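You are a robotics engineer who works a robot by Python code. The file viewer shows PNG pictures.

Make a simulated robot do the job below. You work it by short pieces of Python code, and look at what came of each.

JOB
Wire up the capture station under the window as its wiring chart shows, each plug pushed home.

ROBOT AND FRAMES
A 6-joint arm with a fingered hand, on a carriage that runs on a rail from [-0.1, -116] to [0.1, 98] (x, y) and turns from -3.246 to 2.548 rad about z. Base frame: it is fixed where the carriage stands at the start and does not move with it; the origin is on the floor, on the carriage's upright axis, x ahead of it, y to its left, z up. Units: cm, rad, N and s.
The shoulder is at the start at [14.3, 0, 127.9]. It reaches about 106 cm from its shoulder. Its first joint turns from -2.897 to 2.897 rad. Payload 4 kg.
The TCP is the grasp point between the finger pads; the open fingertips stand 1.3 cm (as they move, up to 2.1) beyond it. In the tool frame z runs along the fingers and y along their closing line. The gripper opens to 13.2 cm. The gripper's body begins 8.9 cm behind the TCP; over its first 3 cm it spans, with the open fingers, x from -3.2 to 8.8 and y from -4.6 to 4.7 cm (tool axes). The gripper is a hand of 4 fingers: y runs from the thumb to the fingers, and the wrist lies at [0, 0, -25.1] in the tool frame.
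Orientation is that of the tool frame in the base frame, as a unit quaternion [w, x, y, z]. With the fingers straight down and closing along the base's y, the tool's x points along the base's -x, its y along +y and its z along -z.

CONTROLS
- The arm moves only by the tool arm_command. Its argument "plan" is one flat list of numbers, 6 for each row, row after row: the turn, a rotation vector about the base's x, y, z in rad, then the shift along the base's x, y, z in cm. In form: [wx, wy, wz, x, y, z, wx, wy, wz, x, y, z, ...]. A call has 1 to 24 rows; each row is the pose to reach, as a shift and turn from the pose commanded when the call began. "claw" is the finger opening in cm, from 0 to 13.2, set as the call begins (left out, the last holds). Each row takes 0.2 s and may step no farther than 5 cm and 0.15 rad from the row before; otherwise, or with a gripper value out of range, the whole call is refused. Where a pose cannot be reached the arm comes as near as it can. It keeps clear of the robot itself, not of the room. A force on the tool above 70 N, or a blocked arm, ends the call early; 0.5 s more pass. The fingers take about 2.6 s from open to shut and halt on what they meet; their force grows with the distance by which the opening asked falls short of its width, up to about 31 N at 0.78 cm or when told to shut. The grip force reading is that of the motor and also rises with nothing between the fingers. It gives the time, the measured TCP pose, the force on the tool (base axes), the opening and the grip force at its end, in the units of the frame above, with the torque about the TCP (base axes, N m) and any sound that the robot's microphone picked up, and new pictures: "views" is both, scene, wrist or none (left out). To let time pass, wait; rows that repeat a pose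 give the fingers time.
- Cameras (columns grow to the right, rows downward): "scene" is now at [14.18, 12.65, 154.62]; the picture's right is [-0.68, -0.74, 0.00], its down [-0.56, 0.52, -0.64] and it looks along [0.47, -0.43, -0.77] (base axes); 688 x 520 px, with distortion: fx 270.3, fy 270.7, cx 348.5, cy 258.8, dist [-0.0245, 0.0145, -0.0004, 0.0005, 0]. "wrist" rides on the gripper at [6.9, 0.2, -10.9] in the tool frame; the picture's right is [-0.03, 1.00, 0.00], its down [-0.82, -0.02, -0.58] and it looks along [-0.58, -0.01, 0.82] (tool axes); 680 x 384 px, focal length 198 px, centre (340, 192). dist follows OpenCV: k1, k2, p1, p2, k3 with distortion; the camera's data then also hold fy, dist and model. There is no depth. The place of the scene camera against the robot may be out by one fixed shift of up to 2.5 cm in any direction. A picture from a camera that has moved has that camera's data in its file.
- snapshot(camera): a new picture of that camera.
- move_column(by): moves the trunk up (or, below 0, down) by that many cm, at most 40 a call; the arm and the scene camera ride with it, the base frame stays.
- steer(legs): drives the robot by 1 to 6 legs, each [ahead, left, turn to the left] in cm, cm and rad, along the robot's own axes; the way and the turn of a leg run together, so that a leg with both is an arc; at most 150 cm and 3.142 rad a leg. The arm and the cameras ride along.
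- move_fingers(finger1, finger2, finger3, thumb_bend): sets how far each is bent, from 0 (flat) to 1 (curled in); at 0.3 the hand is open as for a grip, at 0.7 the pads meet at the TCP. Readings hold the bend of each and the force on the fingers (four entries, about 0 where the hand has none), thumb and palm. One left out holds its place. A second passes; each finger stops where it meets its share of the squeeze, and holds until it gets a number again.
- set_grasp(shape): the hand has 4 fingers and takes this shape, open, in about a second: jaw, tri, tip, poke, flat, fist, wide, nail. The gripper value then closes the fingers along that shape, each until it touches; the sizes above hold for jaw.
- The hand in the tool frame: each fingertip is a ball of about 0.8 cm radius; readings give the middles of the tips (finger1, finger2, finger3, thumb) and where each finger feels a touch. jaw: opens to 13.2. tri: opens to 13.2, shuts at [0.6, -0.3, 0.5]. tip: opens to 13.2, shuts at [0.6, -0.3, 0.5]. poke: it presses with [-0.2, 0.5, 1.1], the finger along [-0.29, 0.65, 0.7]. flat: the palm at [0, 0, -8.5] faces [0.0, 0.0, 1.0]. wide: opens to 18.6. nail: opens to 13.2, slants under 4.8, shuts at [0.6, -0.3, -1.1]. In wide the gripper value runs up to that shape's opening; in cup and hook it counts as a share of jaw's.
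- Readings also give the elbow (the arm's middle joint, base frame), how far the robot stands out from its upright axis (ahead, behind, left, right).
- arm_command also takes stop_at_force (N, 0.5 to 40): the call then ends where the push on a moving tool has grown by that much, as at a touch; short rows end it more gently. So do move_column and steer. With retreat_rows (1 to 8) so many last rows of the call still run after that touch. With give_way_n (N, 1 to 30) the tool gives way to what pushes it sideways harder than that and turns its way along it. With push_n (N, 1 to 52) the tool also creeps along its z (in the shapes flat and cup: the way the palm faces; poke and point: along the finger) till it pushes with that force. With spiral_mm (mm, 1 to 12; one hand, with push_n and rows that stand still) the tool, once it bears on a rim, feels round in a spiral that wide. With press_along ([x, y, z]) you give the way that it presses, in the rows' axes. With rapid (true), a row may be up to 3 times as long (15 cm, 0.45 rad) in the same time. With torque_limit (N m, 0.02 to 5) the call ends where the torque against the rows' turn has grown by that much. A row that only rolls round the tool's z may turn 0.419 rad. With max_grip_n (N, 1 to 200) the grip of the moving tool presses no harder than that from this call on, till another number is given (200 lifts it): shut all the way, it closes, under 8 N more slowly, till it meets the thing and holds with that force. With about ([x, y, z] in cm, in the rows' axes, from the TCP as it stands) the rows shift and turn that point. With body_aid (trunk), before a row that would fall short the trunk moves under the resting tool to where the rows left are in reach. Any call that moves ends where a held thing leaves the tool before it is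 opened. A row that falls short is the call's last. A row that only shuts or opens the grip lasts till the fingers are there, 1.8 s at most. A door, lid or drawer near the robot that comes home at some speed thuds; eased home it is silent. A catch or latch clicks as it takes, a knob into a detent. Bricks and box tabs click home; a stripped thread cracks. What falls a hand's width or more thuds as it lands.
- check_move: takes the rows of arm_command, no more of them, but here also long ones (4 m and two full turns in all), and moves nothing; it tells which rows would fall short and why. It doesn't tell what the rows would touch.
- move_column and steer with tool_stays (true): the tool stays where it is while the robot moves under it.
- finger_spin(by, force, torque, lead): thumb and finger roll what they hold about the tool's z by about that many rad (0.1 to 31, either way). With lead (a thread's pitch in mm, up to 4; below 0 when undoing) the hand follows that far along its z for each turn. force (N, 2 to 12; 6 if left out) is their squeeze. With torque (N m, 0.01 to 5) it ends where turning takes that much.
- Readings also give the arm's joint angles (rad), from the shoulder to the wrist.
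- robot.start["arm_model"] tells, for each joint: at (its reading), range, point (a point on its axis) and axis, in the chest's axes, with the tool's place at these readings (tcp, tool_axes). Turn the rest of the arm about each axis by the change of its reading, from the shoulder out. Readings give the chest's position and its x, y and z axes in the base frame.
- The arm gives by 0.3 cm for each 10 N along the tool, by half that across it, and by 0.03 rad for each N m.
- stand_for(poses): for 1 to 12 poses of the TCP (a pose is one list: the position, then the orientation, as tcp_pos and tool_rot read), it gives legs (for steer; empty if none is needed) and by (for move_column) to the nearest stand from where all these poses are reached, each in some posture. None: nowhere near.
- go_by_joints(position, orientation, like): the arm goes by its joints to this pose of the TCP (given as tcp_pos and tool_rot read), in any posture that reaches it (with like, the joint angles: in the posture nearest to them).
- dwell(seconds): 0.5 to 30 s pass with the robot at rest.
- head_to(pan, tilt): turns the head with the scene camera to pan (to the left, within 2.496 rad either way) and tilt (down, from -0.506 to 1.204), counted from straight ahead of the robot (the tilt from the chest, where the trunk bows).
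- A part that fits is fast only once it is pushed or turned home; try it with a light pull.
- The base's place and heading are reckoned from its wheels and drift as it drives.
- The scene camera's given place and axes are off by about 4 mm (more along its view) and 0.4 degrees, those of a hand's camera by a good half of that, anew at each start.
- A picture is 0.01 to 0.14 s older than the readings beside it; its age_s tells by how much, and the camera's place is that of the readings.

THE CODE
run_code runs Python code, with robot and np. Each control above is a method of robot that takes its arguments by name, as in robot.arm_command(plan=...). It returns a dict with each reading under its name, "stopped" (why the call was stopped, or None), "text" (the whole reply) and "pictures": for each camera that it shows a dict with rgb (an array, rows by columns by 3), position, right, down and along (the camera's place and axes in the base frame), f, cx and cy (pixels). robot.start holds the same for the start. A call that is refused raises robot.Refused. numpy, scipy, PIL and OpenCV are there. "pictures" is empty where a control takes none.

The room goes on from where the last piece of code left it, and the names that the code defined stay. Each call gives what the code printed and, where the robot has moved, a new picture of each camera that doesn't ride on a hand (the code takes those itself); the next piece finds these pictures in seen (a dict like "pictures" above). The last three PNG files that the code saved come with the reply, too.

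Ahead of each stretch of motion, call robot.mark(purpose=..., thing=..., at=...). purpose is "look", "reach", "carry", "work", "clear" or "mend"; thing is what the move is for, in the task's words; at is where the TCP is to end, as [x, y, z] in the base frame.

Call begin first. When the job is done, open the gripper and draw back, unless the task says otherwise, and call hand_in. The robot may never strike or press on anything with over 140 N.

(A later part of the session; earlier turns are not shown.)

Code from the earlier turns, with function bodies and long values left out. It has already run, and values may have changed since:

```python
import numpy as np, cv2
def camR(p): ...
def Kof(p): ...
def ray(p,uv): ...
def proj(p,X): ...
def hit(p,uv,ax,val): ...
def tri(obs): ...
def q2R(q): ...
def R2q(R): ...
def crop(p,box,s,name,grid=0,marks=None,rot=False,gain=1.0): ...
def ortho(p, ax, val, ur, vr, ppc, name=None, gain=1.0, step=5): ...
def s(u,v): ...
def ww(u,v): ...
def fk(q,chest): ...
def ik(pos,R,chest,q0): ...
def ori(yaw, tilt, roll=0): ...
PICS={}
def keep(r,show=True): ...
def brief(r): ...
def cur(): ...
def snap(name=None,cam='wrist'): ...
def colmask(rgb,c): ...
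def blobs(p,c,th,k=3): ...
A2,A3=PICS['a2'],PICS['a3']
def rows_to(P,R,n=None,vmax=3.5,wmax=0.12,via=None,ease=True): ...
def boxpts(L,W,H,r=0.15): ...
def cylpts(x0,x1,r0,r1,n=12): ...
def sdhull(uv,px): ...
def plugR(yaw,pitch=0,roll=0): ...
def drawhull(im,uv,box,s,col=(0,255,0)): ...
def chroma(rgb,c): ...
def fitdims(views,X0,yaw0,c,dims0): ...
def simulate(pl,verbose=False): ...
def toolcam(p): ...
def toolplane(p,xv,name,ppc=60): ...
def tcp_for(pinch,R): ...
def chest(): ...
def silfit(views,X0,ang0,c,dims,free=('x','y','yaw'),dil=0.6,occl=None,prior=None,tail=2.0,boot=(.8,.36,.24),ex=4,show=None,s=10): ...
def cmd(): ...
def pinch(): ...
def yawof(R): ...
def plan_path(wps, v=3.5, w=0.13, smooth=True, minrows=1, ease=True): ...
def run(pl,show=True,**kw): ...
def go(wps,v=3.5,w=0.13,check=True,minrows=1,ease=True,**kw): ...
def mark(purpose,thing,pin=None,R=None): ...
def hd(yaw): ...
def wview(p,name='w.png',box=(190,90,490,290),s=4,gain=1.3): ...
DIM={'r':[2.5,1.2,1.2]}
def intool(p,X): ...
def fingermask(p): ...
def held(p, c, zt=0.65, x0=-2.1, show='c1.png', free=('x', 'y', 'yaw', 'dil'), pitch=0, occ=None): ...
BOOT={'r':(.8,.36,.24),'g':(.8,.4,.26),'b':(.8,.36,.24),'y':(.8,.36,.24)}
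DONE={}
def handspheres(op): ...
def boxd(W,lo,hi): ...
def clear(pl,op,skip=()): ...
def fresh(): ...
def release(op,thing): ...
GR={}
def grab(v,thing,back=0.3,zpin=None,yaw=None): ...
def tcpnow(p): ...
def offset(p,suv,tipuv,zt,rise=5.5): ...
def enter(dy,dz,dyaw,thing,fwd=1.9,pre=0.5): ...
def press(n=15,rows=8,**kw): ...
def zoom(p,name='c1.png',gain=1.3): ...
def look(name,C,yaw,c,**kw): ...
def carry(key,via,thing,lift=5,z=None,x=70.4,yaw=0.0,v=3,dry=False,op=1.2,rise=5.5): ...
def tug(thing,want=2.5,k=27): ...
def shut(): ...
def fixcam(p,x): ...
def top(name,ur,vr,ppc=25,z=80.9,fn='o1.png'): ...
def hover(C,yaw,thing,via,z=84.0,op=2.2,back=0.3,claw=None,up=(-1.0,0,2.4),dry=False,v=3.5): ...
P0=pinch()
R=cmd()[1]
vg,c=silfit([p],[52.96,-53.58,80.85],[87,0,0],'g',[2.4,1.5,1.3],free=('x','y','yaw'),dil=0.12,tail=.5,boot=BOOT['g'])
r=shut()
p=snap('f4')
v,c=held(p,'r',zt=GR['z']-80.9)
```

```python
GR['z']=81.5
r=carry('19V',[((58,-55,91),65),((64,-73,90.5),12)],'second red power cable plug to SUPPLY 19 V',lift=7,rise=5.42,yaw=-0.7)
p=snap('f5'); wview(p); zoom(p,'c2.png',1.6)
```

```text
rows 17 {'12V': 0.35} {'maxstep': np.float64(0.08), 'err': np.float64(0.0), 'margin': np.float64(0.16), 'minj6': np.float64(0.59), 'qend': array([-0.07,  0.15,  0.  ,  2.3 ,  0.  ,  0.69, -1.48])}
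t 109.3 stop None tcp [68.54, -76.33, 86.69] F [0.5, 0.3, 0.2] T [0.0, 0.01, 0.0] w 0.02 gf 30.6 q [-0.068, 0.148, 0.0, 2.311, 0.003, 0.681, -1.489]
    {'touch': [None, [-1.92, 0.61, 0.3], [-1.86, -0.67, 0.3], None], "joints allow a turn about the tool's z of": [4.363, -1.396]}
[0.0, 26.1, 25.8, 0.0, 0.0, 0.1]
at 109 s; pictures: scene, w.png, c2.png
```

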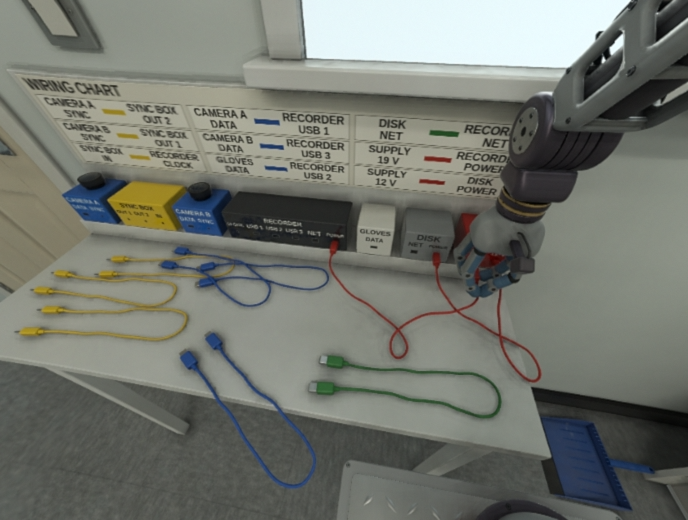

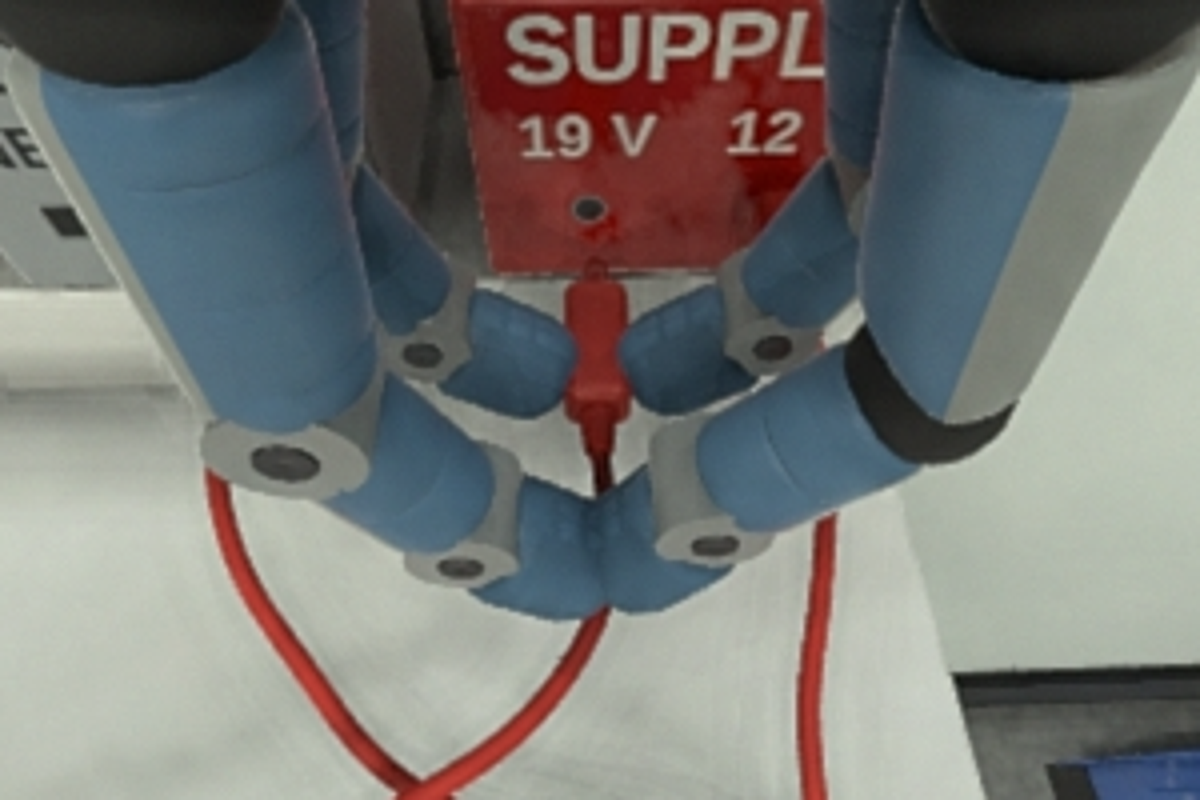

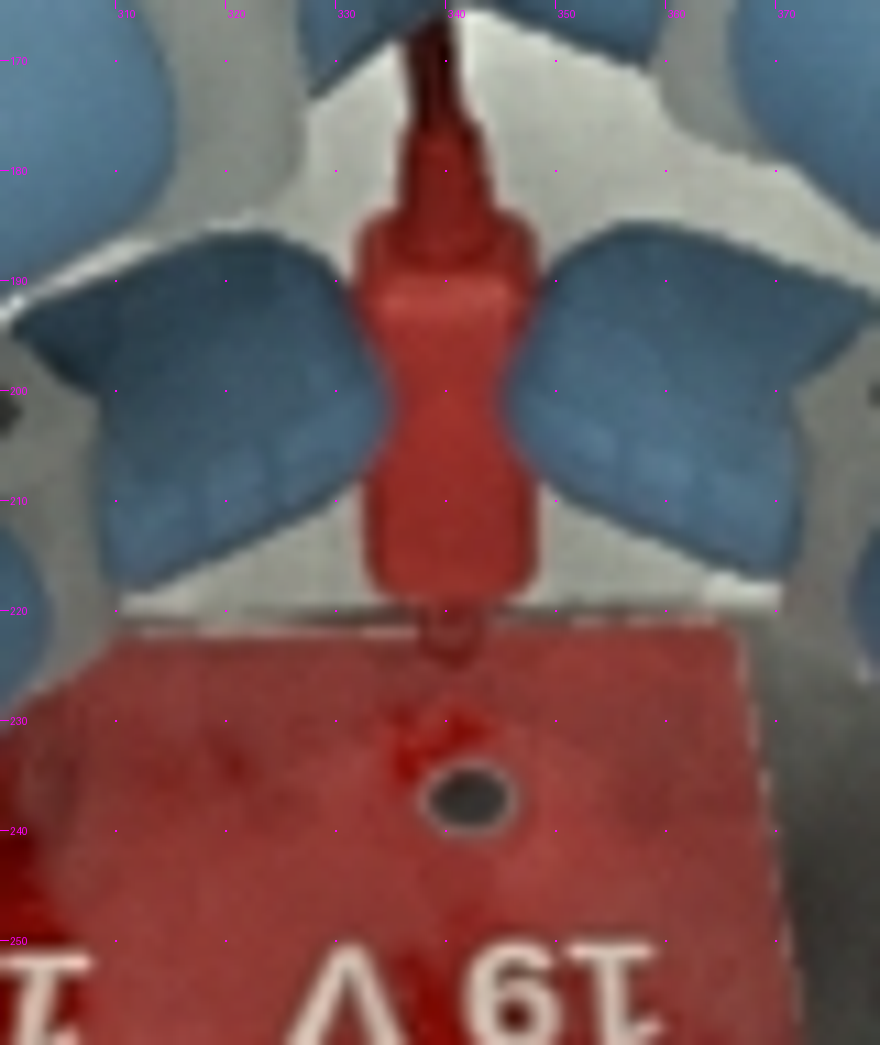

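```python
XE=74.05
dy,dzv,dzk=offset(p,(342.2,237.1),(340.6,222.5),0.62,rise=5.42)
dz=0.6*dzk+0.4*dzv
r=enter(dy,dz,0,'second red power cable plug into SUPPLY 19 V',fwd=1.8)
zoom(snap('f6'),'c2.png',2)
if r['tcp_pos'][0]>70.1:
    r=press(); zoom(snap('f7'),gain=2)
```

```text
socket [ 74.05 -76.29  86.31] tip [ 72.54 -76.37  86.13] dy 0.08 dz vis 0.18 dz kin 0.19
enter: tcp [70.13, -76.25, 86.95] F [-3.6, 0.3, -1.4] stop False None
press: tcp [71.05, -76.27, 87.1] F [-9.3, 1.4, -0.8] stop None heard snap [0.0, 27.7, 25.6, 0.0, 0.0, 0.0]
at 114 s; pictures: scene, c2.png, c1.png
```

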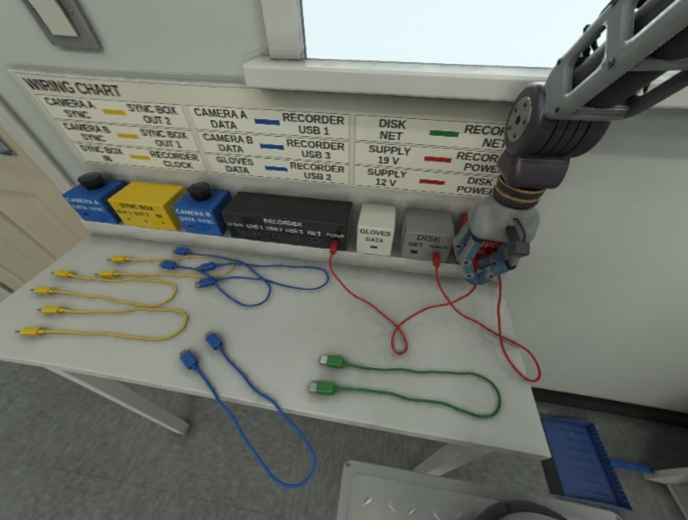

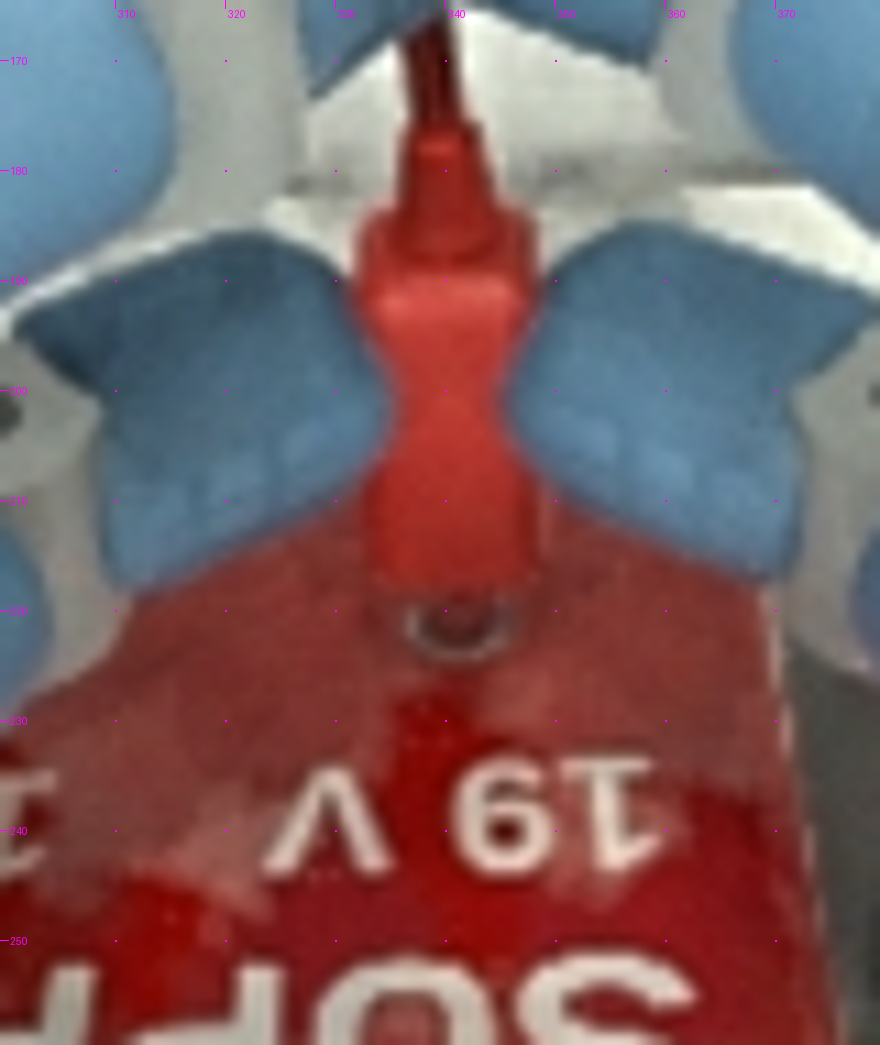

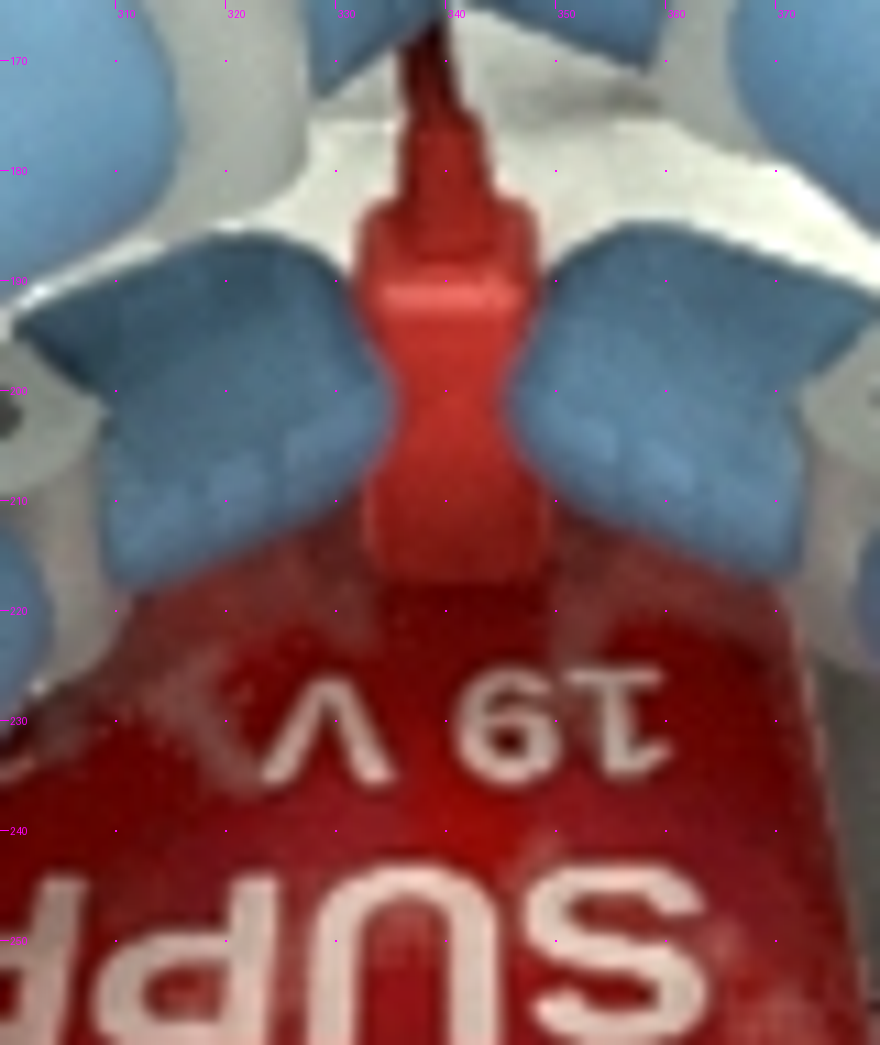

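```python
r=tug('second red power cable plug'); zoom(snap('f8'),'c2.png',2)
assert r['mean force'][0]>1.2
DONE['19V']=1
release(2.0,'second red power cable plug')
DIM['g']=[2.4,1.5,1.3]
vg,c=silfit([PICS['f2']],[48.7,-53,80.85],[93,0,0],'g',DIM['g'],free=('x','y','yaw'),dil=0.12,tail=.5,boot=BOOT['g'],occl=[fingermask(PICS['f2'])]); print(vg.round(2),c)
R=ori(94,0)
for z in(84,80.8):
    q,e,mg=ik(tcp_for((48.7,-53.2,z),R),R,chest(),[-.9,.2,0,2.4,0,.5,-2.2]); print(q.round(3),e,mg)
pl=plan_path([((64,-70,90),ori(20,0)),((50,-53,89),ori(90,0)),((48.7,-53.2,84),R),((48.7,-53.2,80.8),R)]); print(robot.check_move(plan=pl)['text'])
```

```text
pull: tcp [70.93, -76.21, 86.87] F 1.15 [2.79, 1.61, -1.91] heard None
released 1.91 [0.0, 0.4, -0.7] None
[ 48.95 -52.87  80.85  97.8    0.     0.     2.4    1.5    1.3    0.12] 57.04113785965727
[-0.945  0.054  0.     2.525  0.     0.563 -2.267] 3.0346354778248755e-14 0.04092002364949998
[-0.945  0.139  0.     2.555 -0.     0.447 -2.267] 4.565092763494858e-14 0.010894716443053287
every row is in reach
fingertips at the last pose, as now bent (base frame): [[47.2, -56.9, 80.9], [46.8, -53.3, 80.8], [50.6, -53.0, 80.8], [50.9, -56.6, 80.8]]
at 117 s; pictures: scene, c2.png
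```

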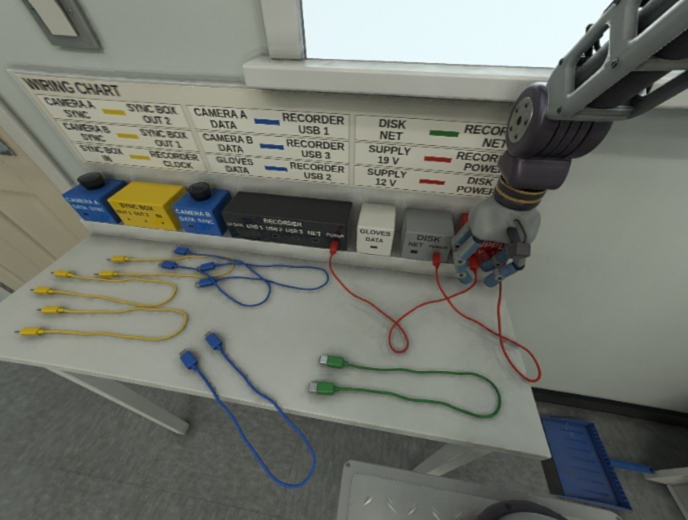

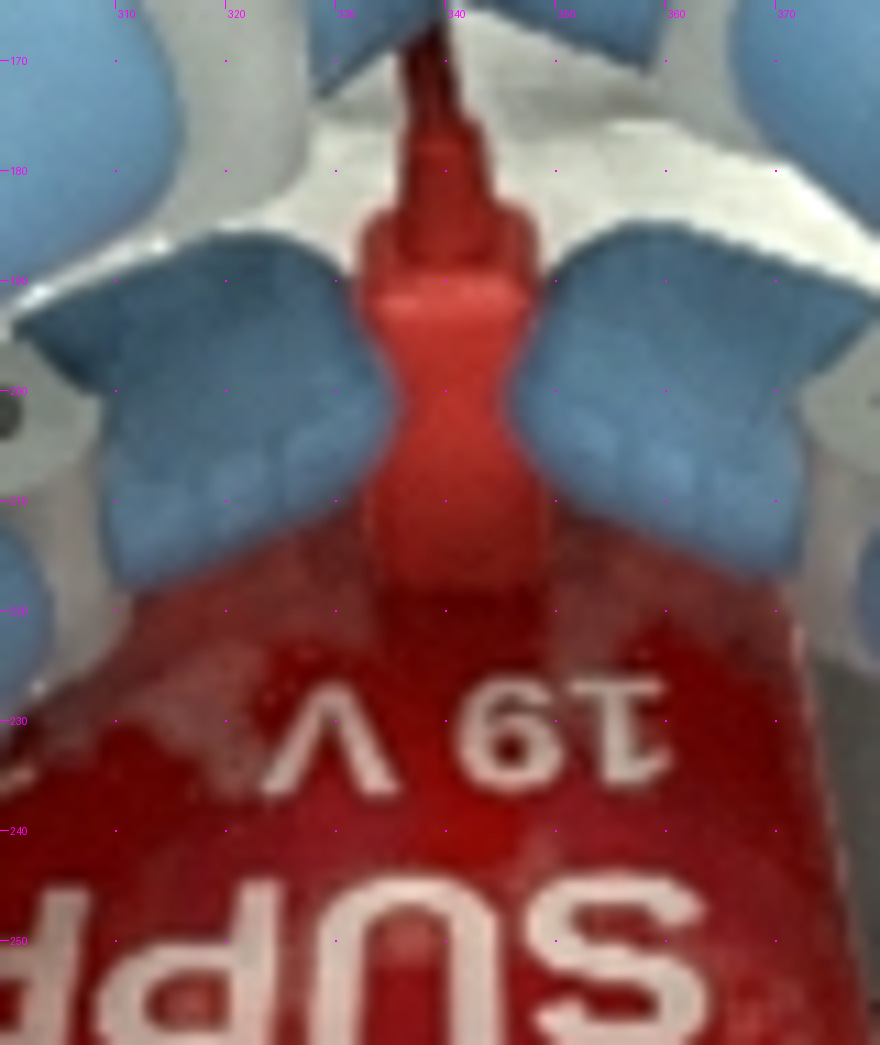

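```python
P0=pinch(); mark('clear','second red power cable plug',(66.5,-75,90.5),ori(5,0))
r=go([(P0+[-1.0,0,2.4],ori(0,0)),((66.5,-75,90.5),ori(5,0))],claw=2.2)
p=snap('g0'); crop(p,(200,110,480,290),4.5,'c2.png',rot=True,gain=1.4)
r=hover((48.75,-53.0),94,'green network cable plug',[((58,-60,90.5),50)],up=None)
v=look('g1',(48.75,-53),94,'g')
```

```text
t 117.9 stop None tcp [64.71, -75.04, 90.82] F [0.3, 0.4, 0.6] T [-0.01, -0.02, 0.02] w 1.95 gf 0.0 q [-0.112, 0.002, 0.0, 2.349, -0.002, 0.792, -1.532]
    {"joints allow a turn about the tool's z of": [4.538, -1.396]}
rows 14 {} {'maxstep': np.float64(0.08), 'err': np.float64(0.0), 'margin': np.float64(0.04), 'minj6': np.float64(0.55), 'qend': array([-0.94,  0.06,  0.  ,  2.53, -0.  ,  0.55, -2.26])}
t 121.1 stop None tcp [48.82, -55.15, 84.59] F [0.4, -1.0, -0.1] T [0.03, -0.02, -0.01] w 1.96 gf 0.0 q [-0.932, 0.049, 0.0, 2.525, -0.003, 0.565, -2.265]
    {"joints allow a turn about the tool's z of": [5.236, -0.698]}
plug [ 48.59 -53.21  80.85  97.64   0.     0.     2.4    1.5    1.3   -0.33] 3.5
at 121 s; pictures: scene, c2.png, w.png, c1.png
```

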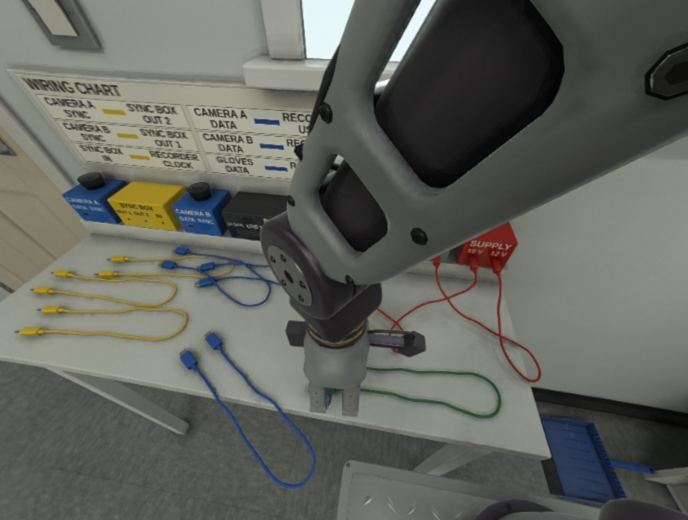

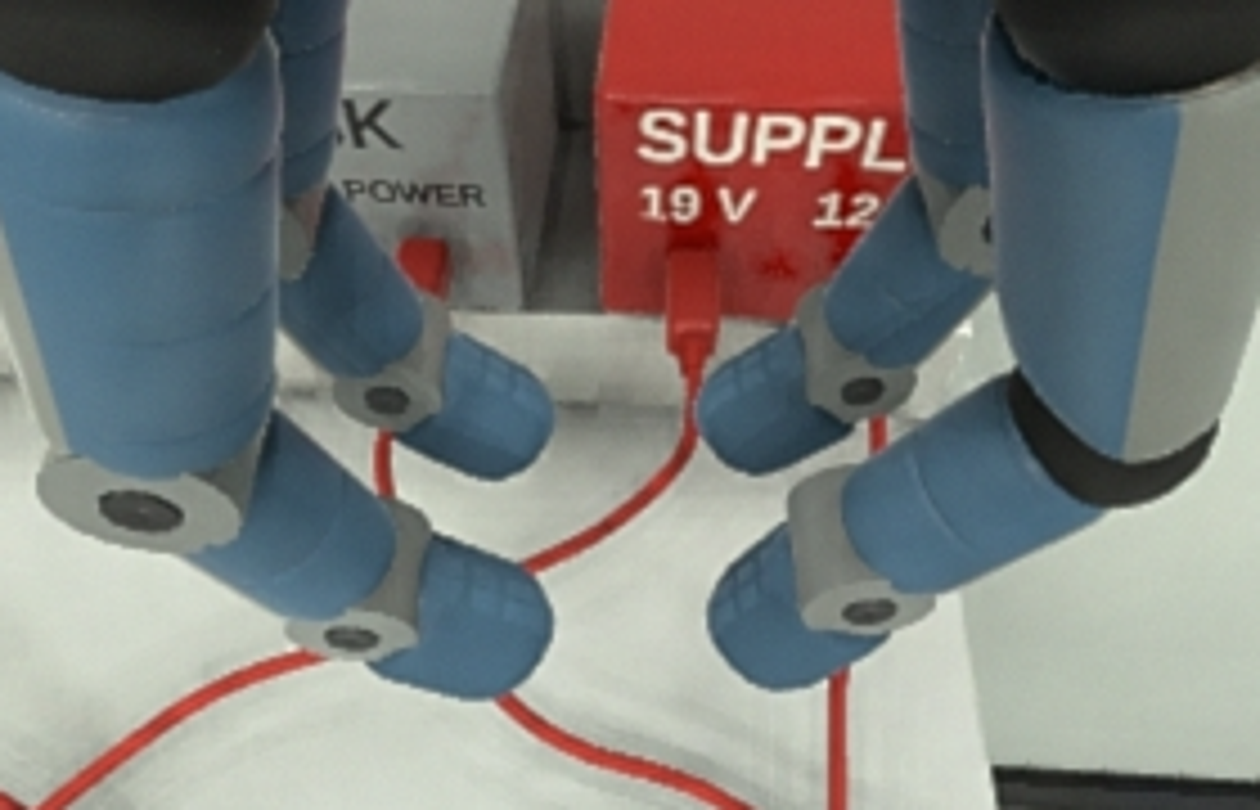

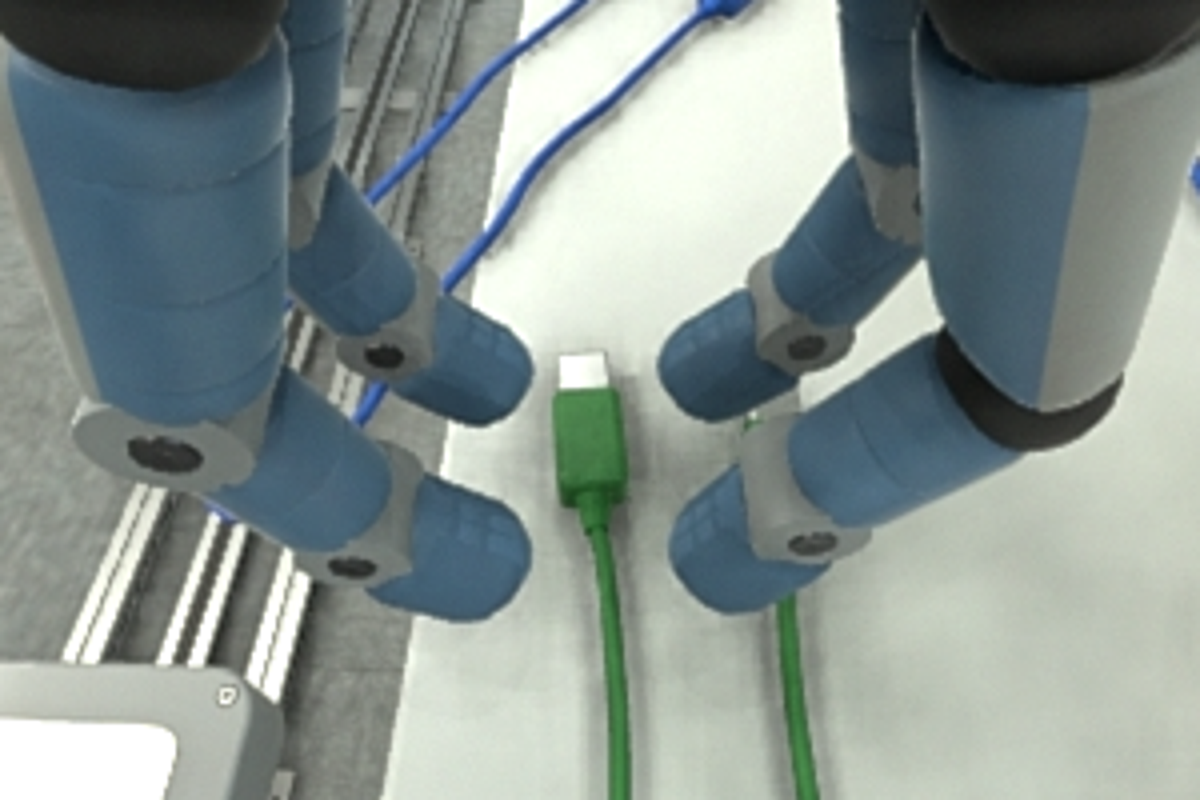

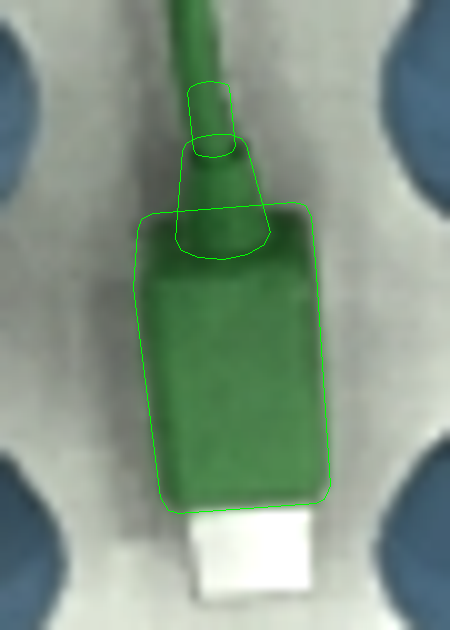

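```python
for n,X,yw in(('b2',(48.7,-53.1),97),('b2',(52.9,-53.6),87),('d1',(52.9,-53.6),87),('c4',(52.9,-53.6),87),('b3',(52.9,-53.6),87)):
    try:
        vv,c=silfit([PICS[n]],[X[0],X[1],80.85],[yw,0,0],'g',[2.4,1.47,1.3],free=('x','y','yaw','H','L'),dil=0.05,tail=.5,boot=BOOT['g'],occl=[fingermask(PICS[n])]); print(n,vv.round(2),round(c,1))
    except Exception as e: print(n,'not in view')
for n,X,yw in(('b2',(55.9,-60.5),90),('b2',(68.6,-57.7),86),('c2',(59.7,-58.9),90)):
    vv,c=silfit([PICS[n]],[X[0],X[1],80.8],[yw,0,0],'r',[2.5,1.2,1.2],free=('x','y','yaw','H','L'),dil=0.05,tail=.5,occl=[fingermask(PICS[n])]); print('red',n,vv.round(2),round(c,1))
def grab(v,thing,back=0.3,zpin=None,yaw=None,claw=None):
    yaw=v[3] if yaw is None else yaw; R=ori(yaw,0); G=v[:3]-back*hd(v[3])
    zp=81.0 if zpin is None else zpin
    mark('reach',thing,(G[0],G[1],zp),R)
    pl=plan_path([((G[0],G[1],zp+1.7),R),((G[0],G[1],zp-0.25),R)],v=0.5,ease=False)
    r=run(pl,stop_at_force=2.5,show=False,**({} if claw is None else {'claw':claw})); print('down: tcp',r['tcp_pos'],'F',r['ft_force'],'stop',bool(r['stopped']),r.get('touch'))
    return r
r=grab(v,'green network cable plug',claw=2.5)
snap('g2')
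assert abs(r['tcp_pos'][2]-81.55)<0.3
r=shut()
p=snap('g3'); wview(p); v,c=held(p,'g',zt=GR['z']-80.95); print(v.round(2),intool(p,v[:3]).round(2),v[3]-yawof(p['R']))
```

```text
b2 [ 48.95 -53.25  80.85 100.11   0.     0.     2.47   1.47   1.06   0.05] 3.6
b2 [ 53.17 -53.98  80.85  87.21   0.     0.     2.39   1.47   1.07   0.05] 2.6
d1 [ 49.25 -53.57  80.85 183.8    0.     0.    -1.14   1.47   0.72   0.05] 3.0
c4 [ 53.14 -53.99  80.85  86.76   0.     0.     2.4    1.47   1.07   0.05] 4.4
b3 [ 52.87 -53.96  80.85  83.76   0.     0.     3.09   1.47   0.3    0.05] 1.2
red b2 [ 56.27 -60.47  80.8   91.21   0.     0.     2.65   1.2    1.04   0.05] 5.0
red b2 [ 68.57 -57.7   80.8   85.45   0.     0.     2.72   1.2    0.95   0.05] 3.3
red c2 [ 60.09 -59.2   80.8   91.18   0.     0.     2.47   1.2    0.3    0.05] 66.3
down: tcp [48.79, -55.31, 81.6] F [1.2, -0.4, 0.2] stop False None
shut: tcp [ 48.81 -55.25  81.5 ] F [0.2, 0.0, 2.7] forces [0.0, 27.7, 27.5, 0.0, 0.0, 0.0] touch [None, [-1.74, 0.74, 0.46], [-1.88, -0.82, 0.54], None] tips [[-1.78, 1.27, 0.42], [-1.74, -1.25, 0.46]]
[ 48.52 -53.3   80.92  95.63   0.     0.     2.4    1.5    1.3   -0.26] [-1.99  0.03  0.55] -1.8217504979245263
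at 125 s; pictures: scene, w.png, c1.png
```

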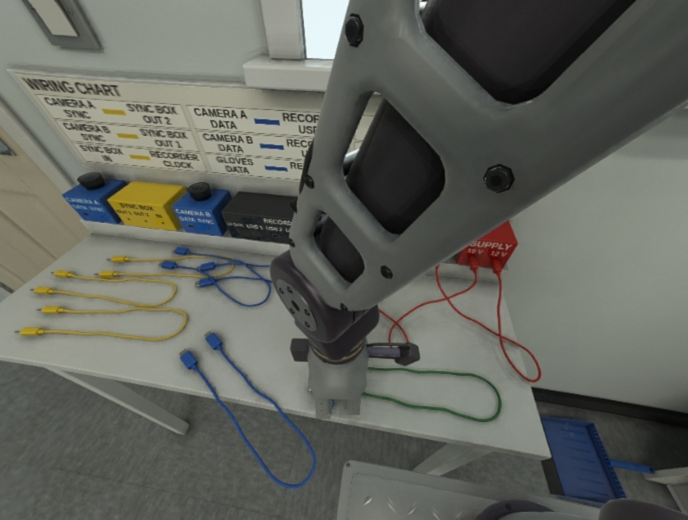

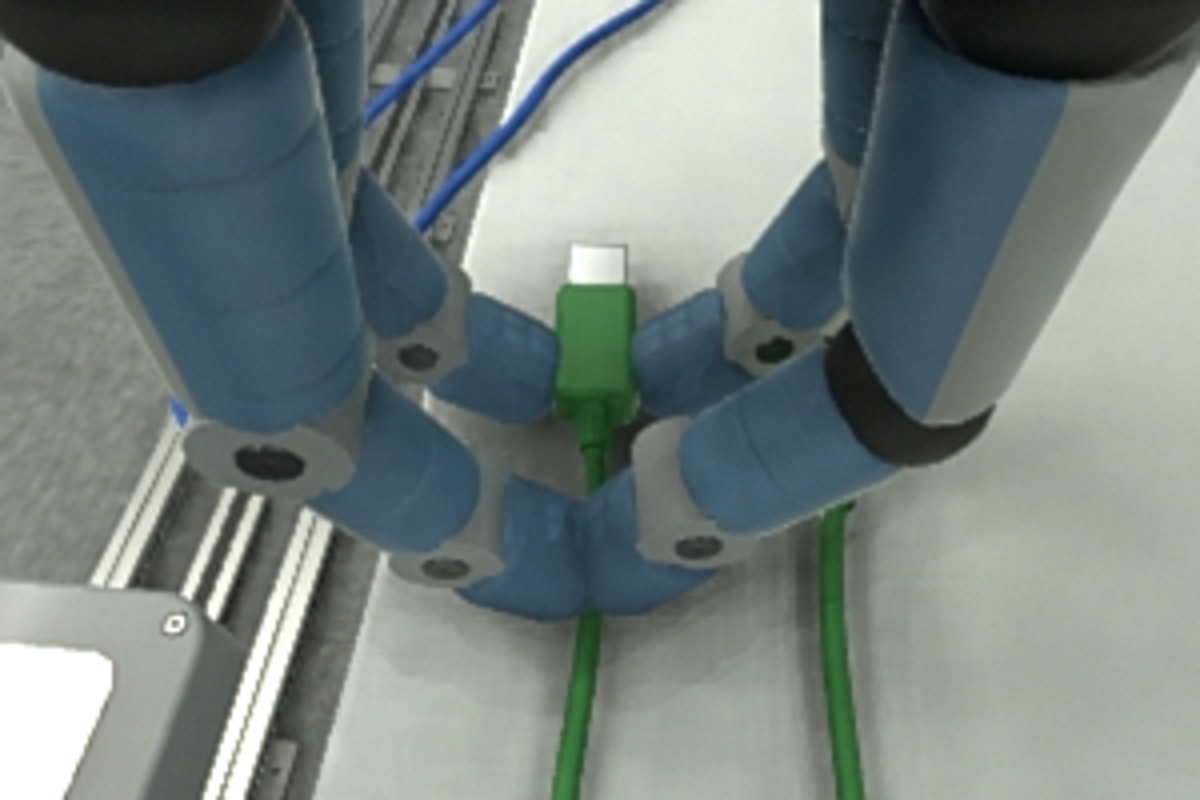

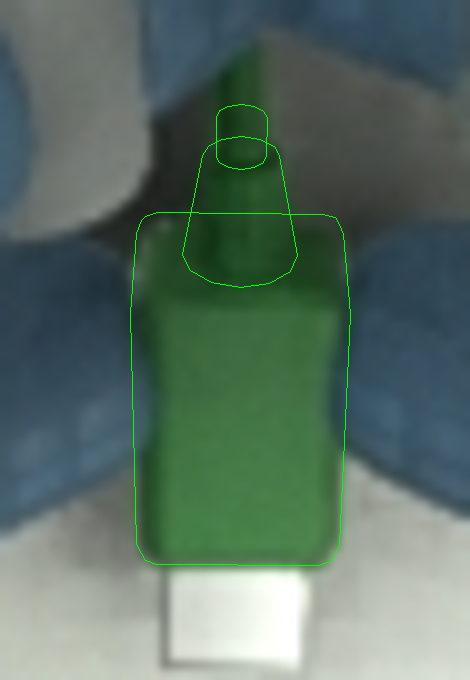

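```python
r=carry('dnet',[((55,-56,90),70),((63,-64,89.5),15)],'green network cable plug to DISK NET',lift=6,rise=5.4,yaw=1.5,x=70.2,op=1.5)
p=snap('g4'); wview(p); zoom(p,'c2.png',1.6)
v,c=held(p,'g',zt=0.57); print(v.round(2),intool(p,v[:3]).round(2),v[3]-yawof(p['R']))
```

```text
rows 17 {'dpow': 0.29} {'maxstep': np.float64(0.1), 'err': np.float64(0.0), 'margin': np.float64(0.02), 'minj6': np.float64(0.5), 'qend': array([-0.35,  0.19,  0.  ,  2.24,  0.  ,  0.7 , -1.24])}
t 128.5 stop None tcp [68.26, -65.56, 86.76] F [-0.5, -0.2, -0.1] T [0.0, -0.03, 0.04] w 0.0 gf 31.1 q [-0.344, 0.192, 0.0, 2.251, -0.005, 0.695, -1.241]
    {'touch': [None, [-1.88, 0.76, 0.47], [-1.85, -0.8, 0.51], None], "joints allow a turn about the tool's z of": [4.189, -1.745]}
[0.0, 28.3, 28.0, 0.0, 0.0, 0.1]
[ 70.29 -65.53  86.19  -0.58   0.     0.     2.4    1.5    1.3   -0.6 ] [-2.07 -0.01  0.57] -2.1800050028589766
at 129 s; pictures: scene, w.png, c2.png, c1.png
```

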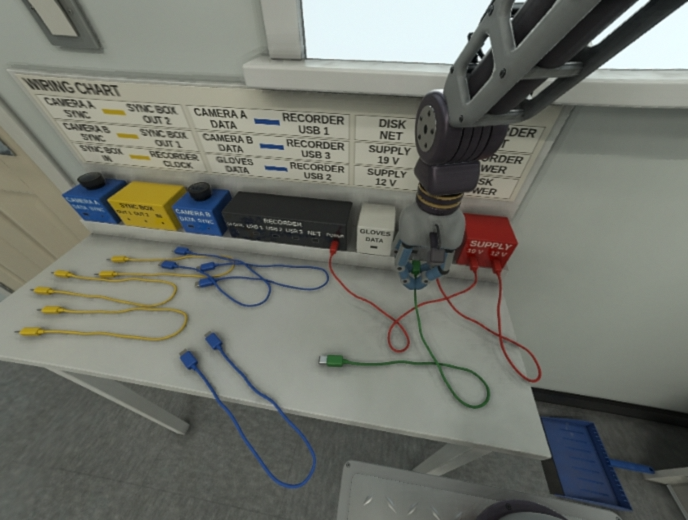

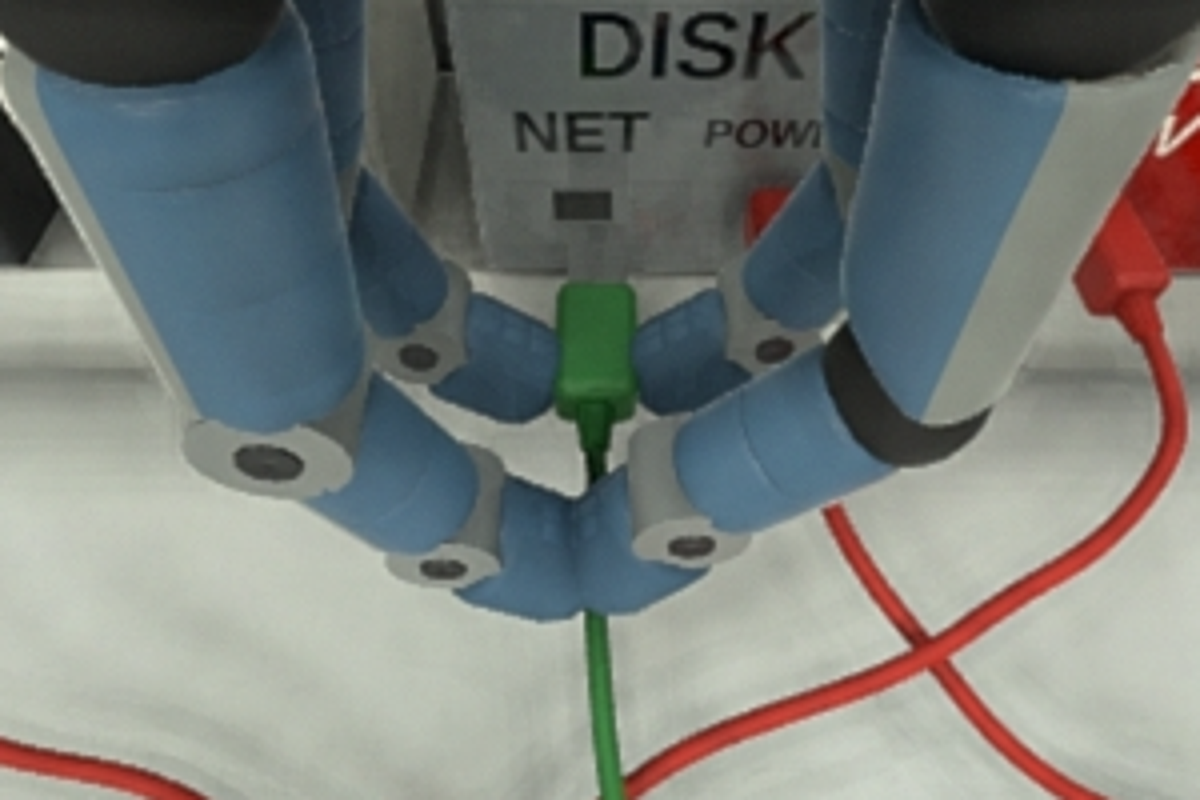

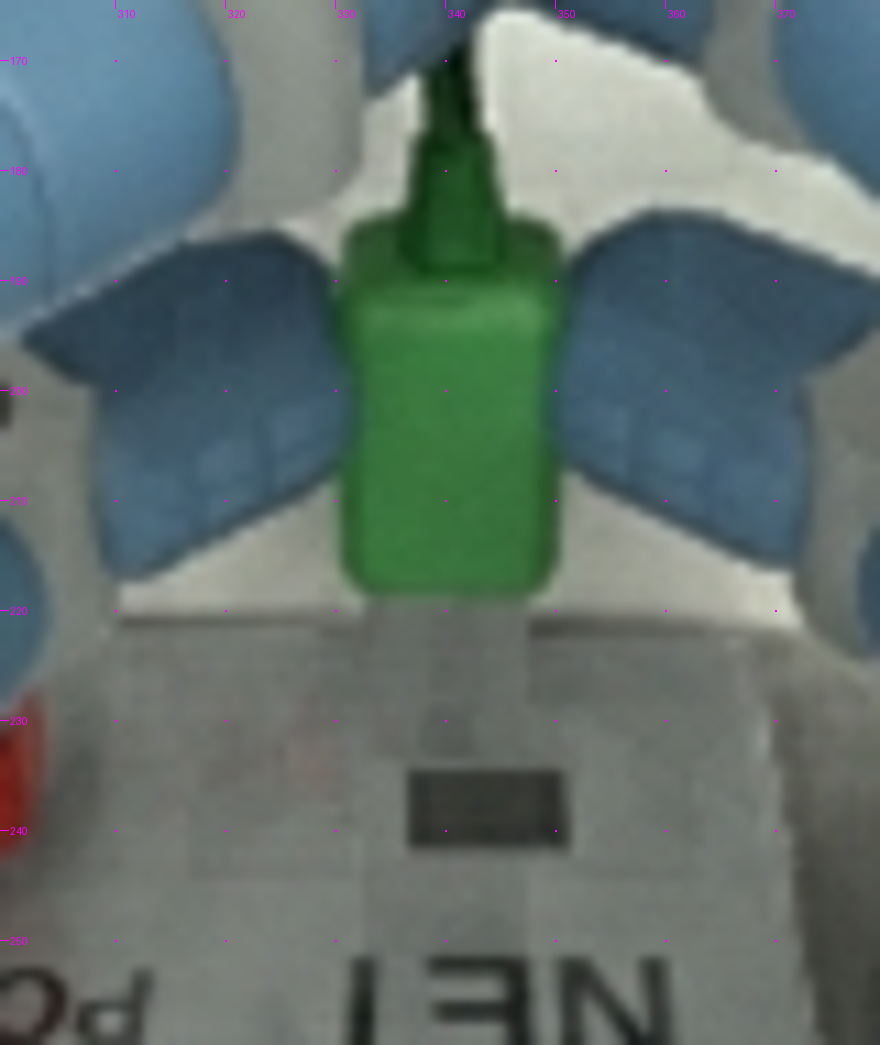

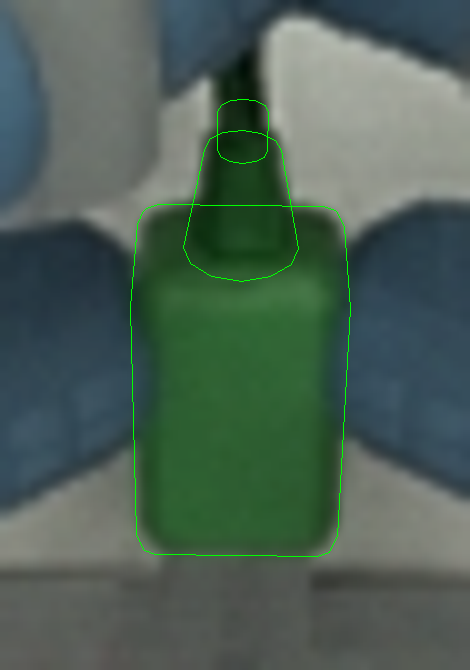

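```python
dy,dzv,dzk=offset(p,(343.9,238.0),(340.0,224),0.57,rise=5.4)
dz=0.6*dzk+0.4*dzv
r=enter(dy,dz,0.3,'green network cable plug into DISK NET',fwd=2.0,pre=0.7)
zoom(snap('g5'),'c2.png',2)
if r['tcp_pos'][0]>70.0:
    r=press(); zoom(snap('g6'),gain=2)
```

```text
socket [ 74.05 -65.22  86.32] tip [ 72.59 -65.55  86.15] dy 0.33 dz vis 0.17 dz kin 0.15
enter: tcp [69.84, -65.2, 86.81] F [-0.9, -0.6, -0.1] stop True None
at 130 s; pictures: scene, c2.png
```

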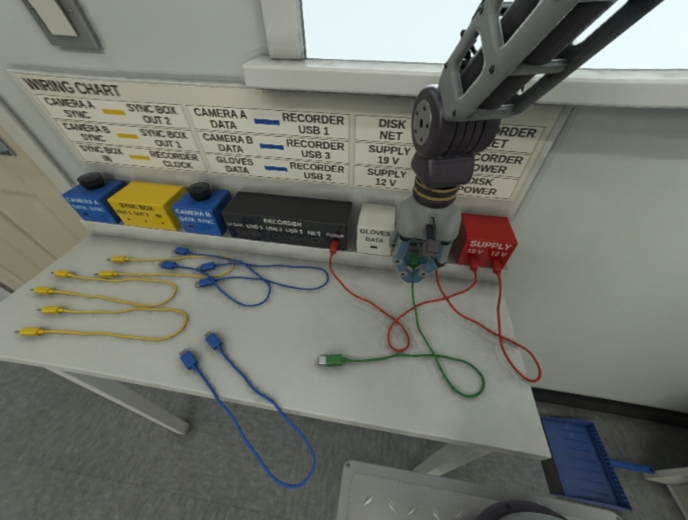

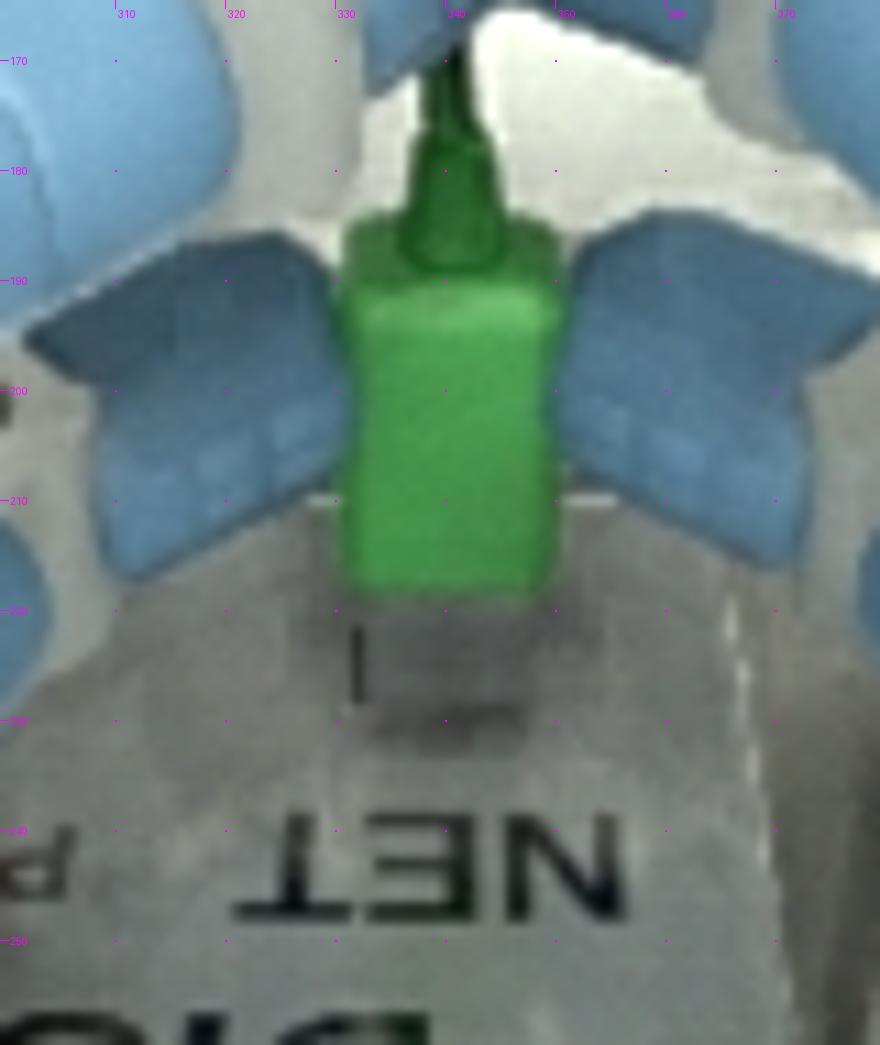

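```python
r=run([0,0,0,0,-0.08,0.02]*4,push_n=18,press_along=[1,0,0],show=True)
zoom(snap('g6'),gain=2)
```

```text
t 131.8 stop None tcp [70.71, -65.25, 86.79] F [-9.6, -0.3, 0.0] T [0.03, 0.07, -0.03] w 0.0 gf 31.0 q [-0.332, 0.239, 0.0, 2.18, -0.003, 0.728, -1.253]
    {'mean force': [-6.62, -0.91, -0.91], 'touch': [None, [-1.78, 0.84, 0.48], [-1.9, -0.79, 0.43], None], "joints allow a turn about the tool's z of": [4.189, -1.745]}
at 132 s; pictures: scene, c1.png
```

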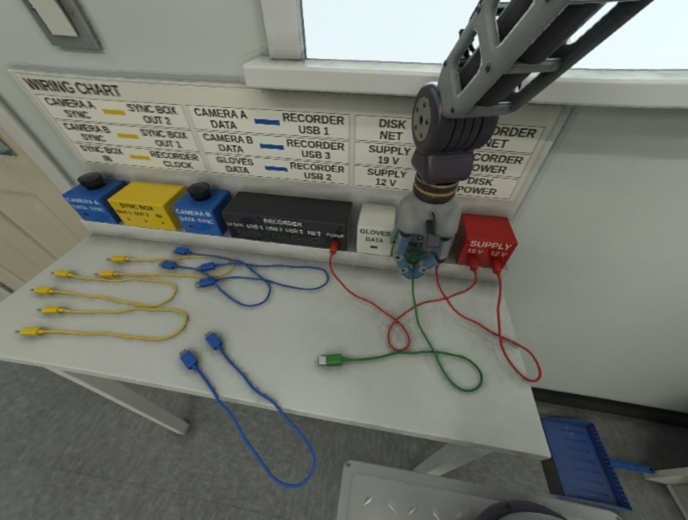

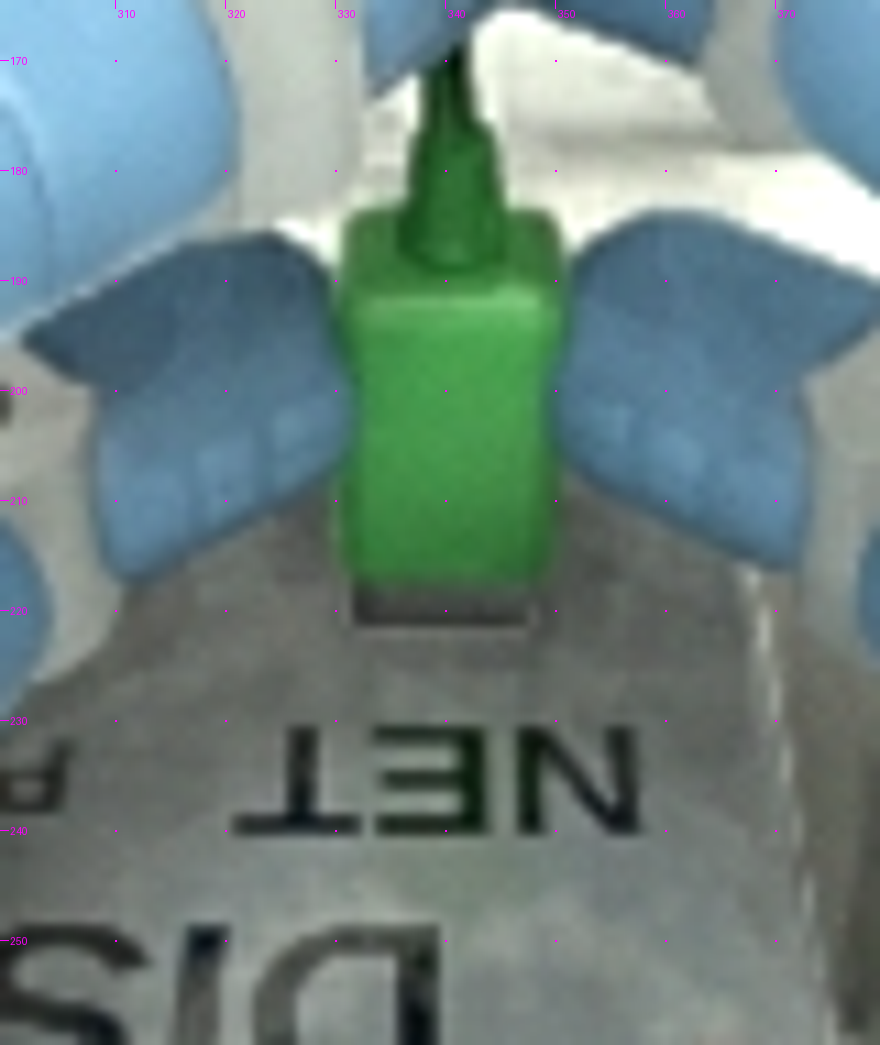

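```python
r=press(n=18,rows=7); zoom(snap('g7'),gain=2)
```

```text
press: tcp [71.15, -65.29, 86.82] F [-16.9, 1.2, 0.6] stop None heard snap [0.0, 29.0, 28.3, 0.1, 0.0, 0.0]
at 133 s; pictures: scene, c1.png
```

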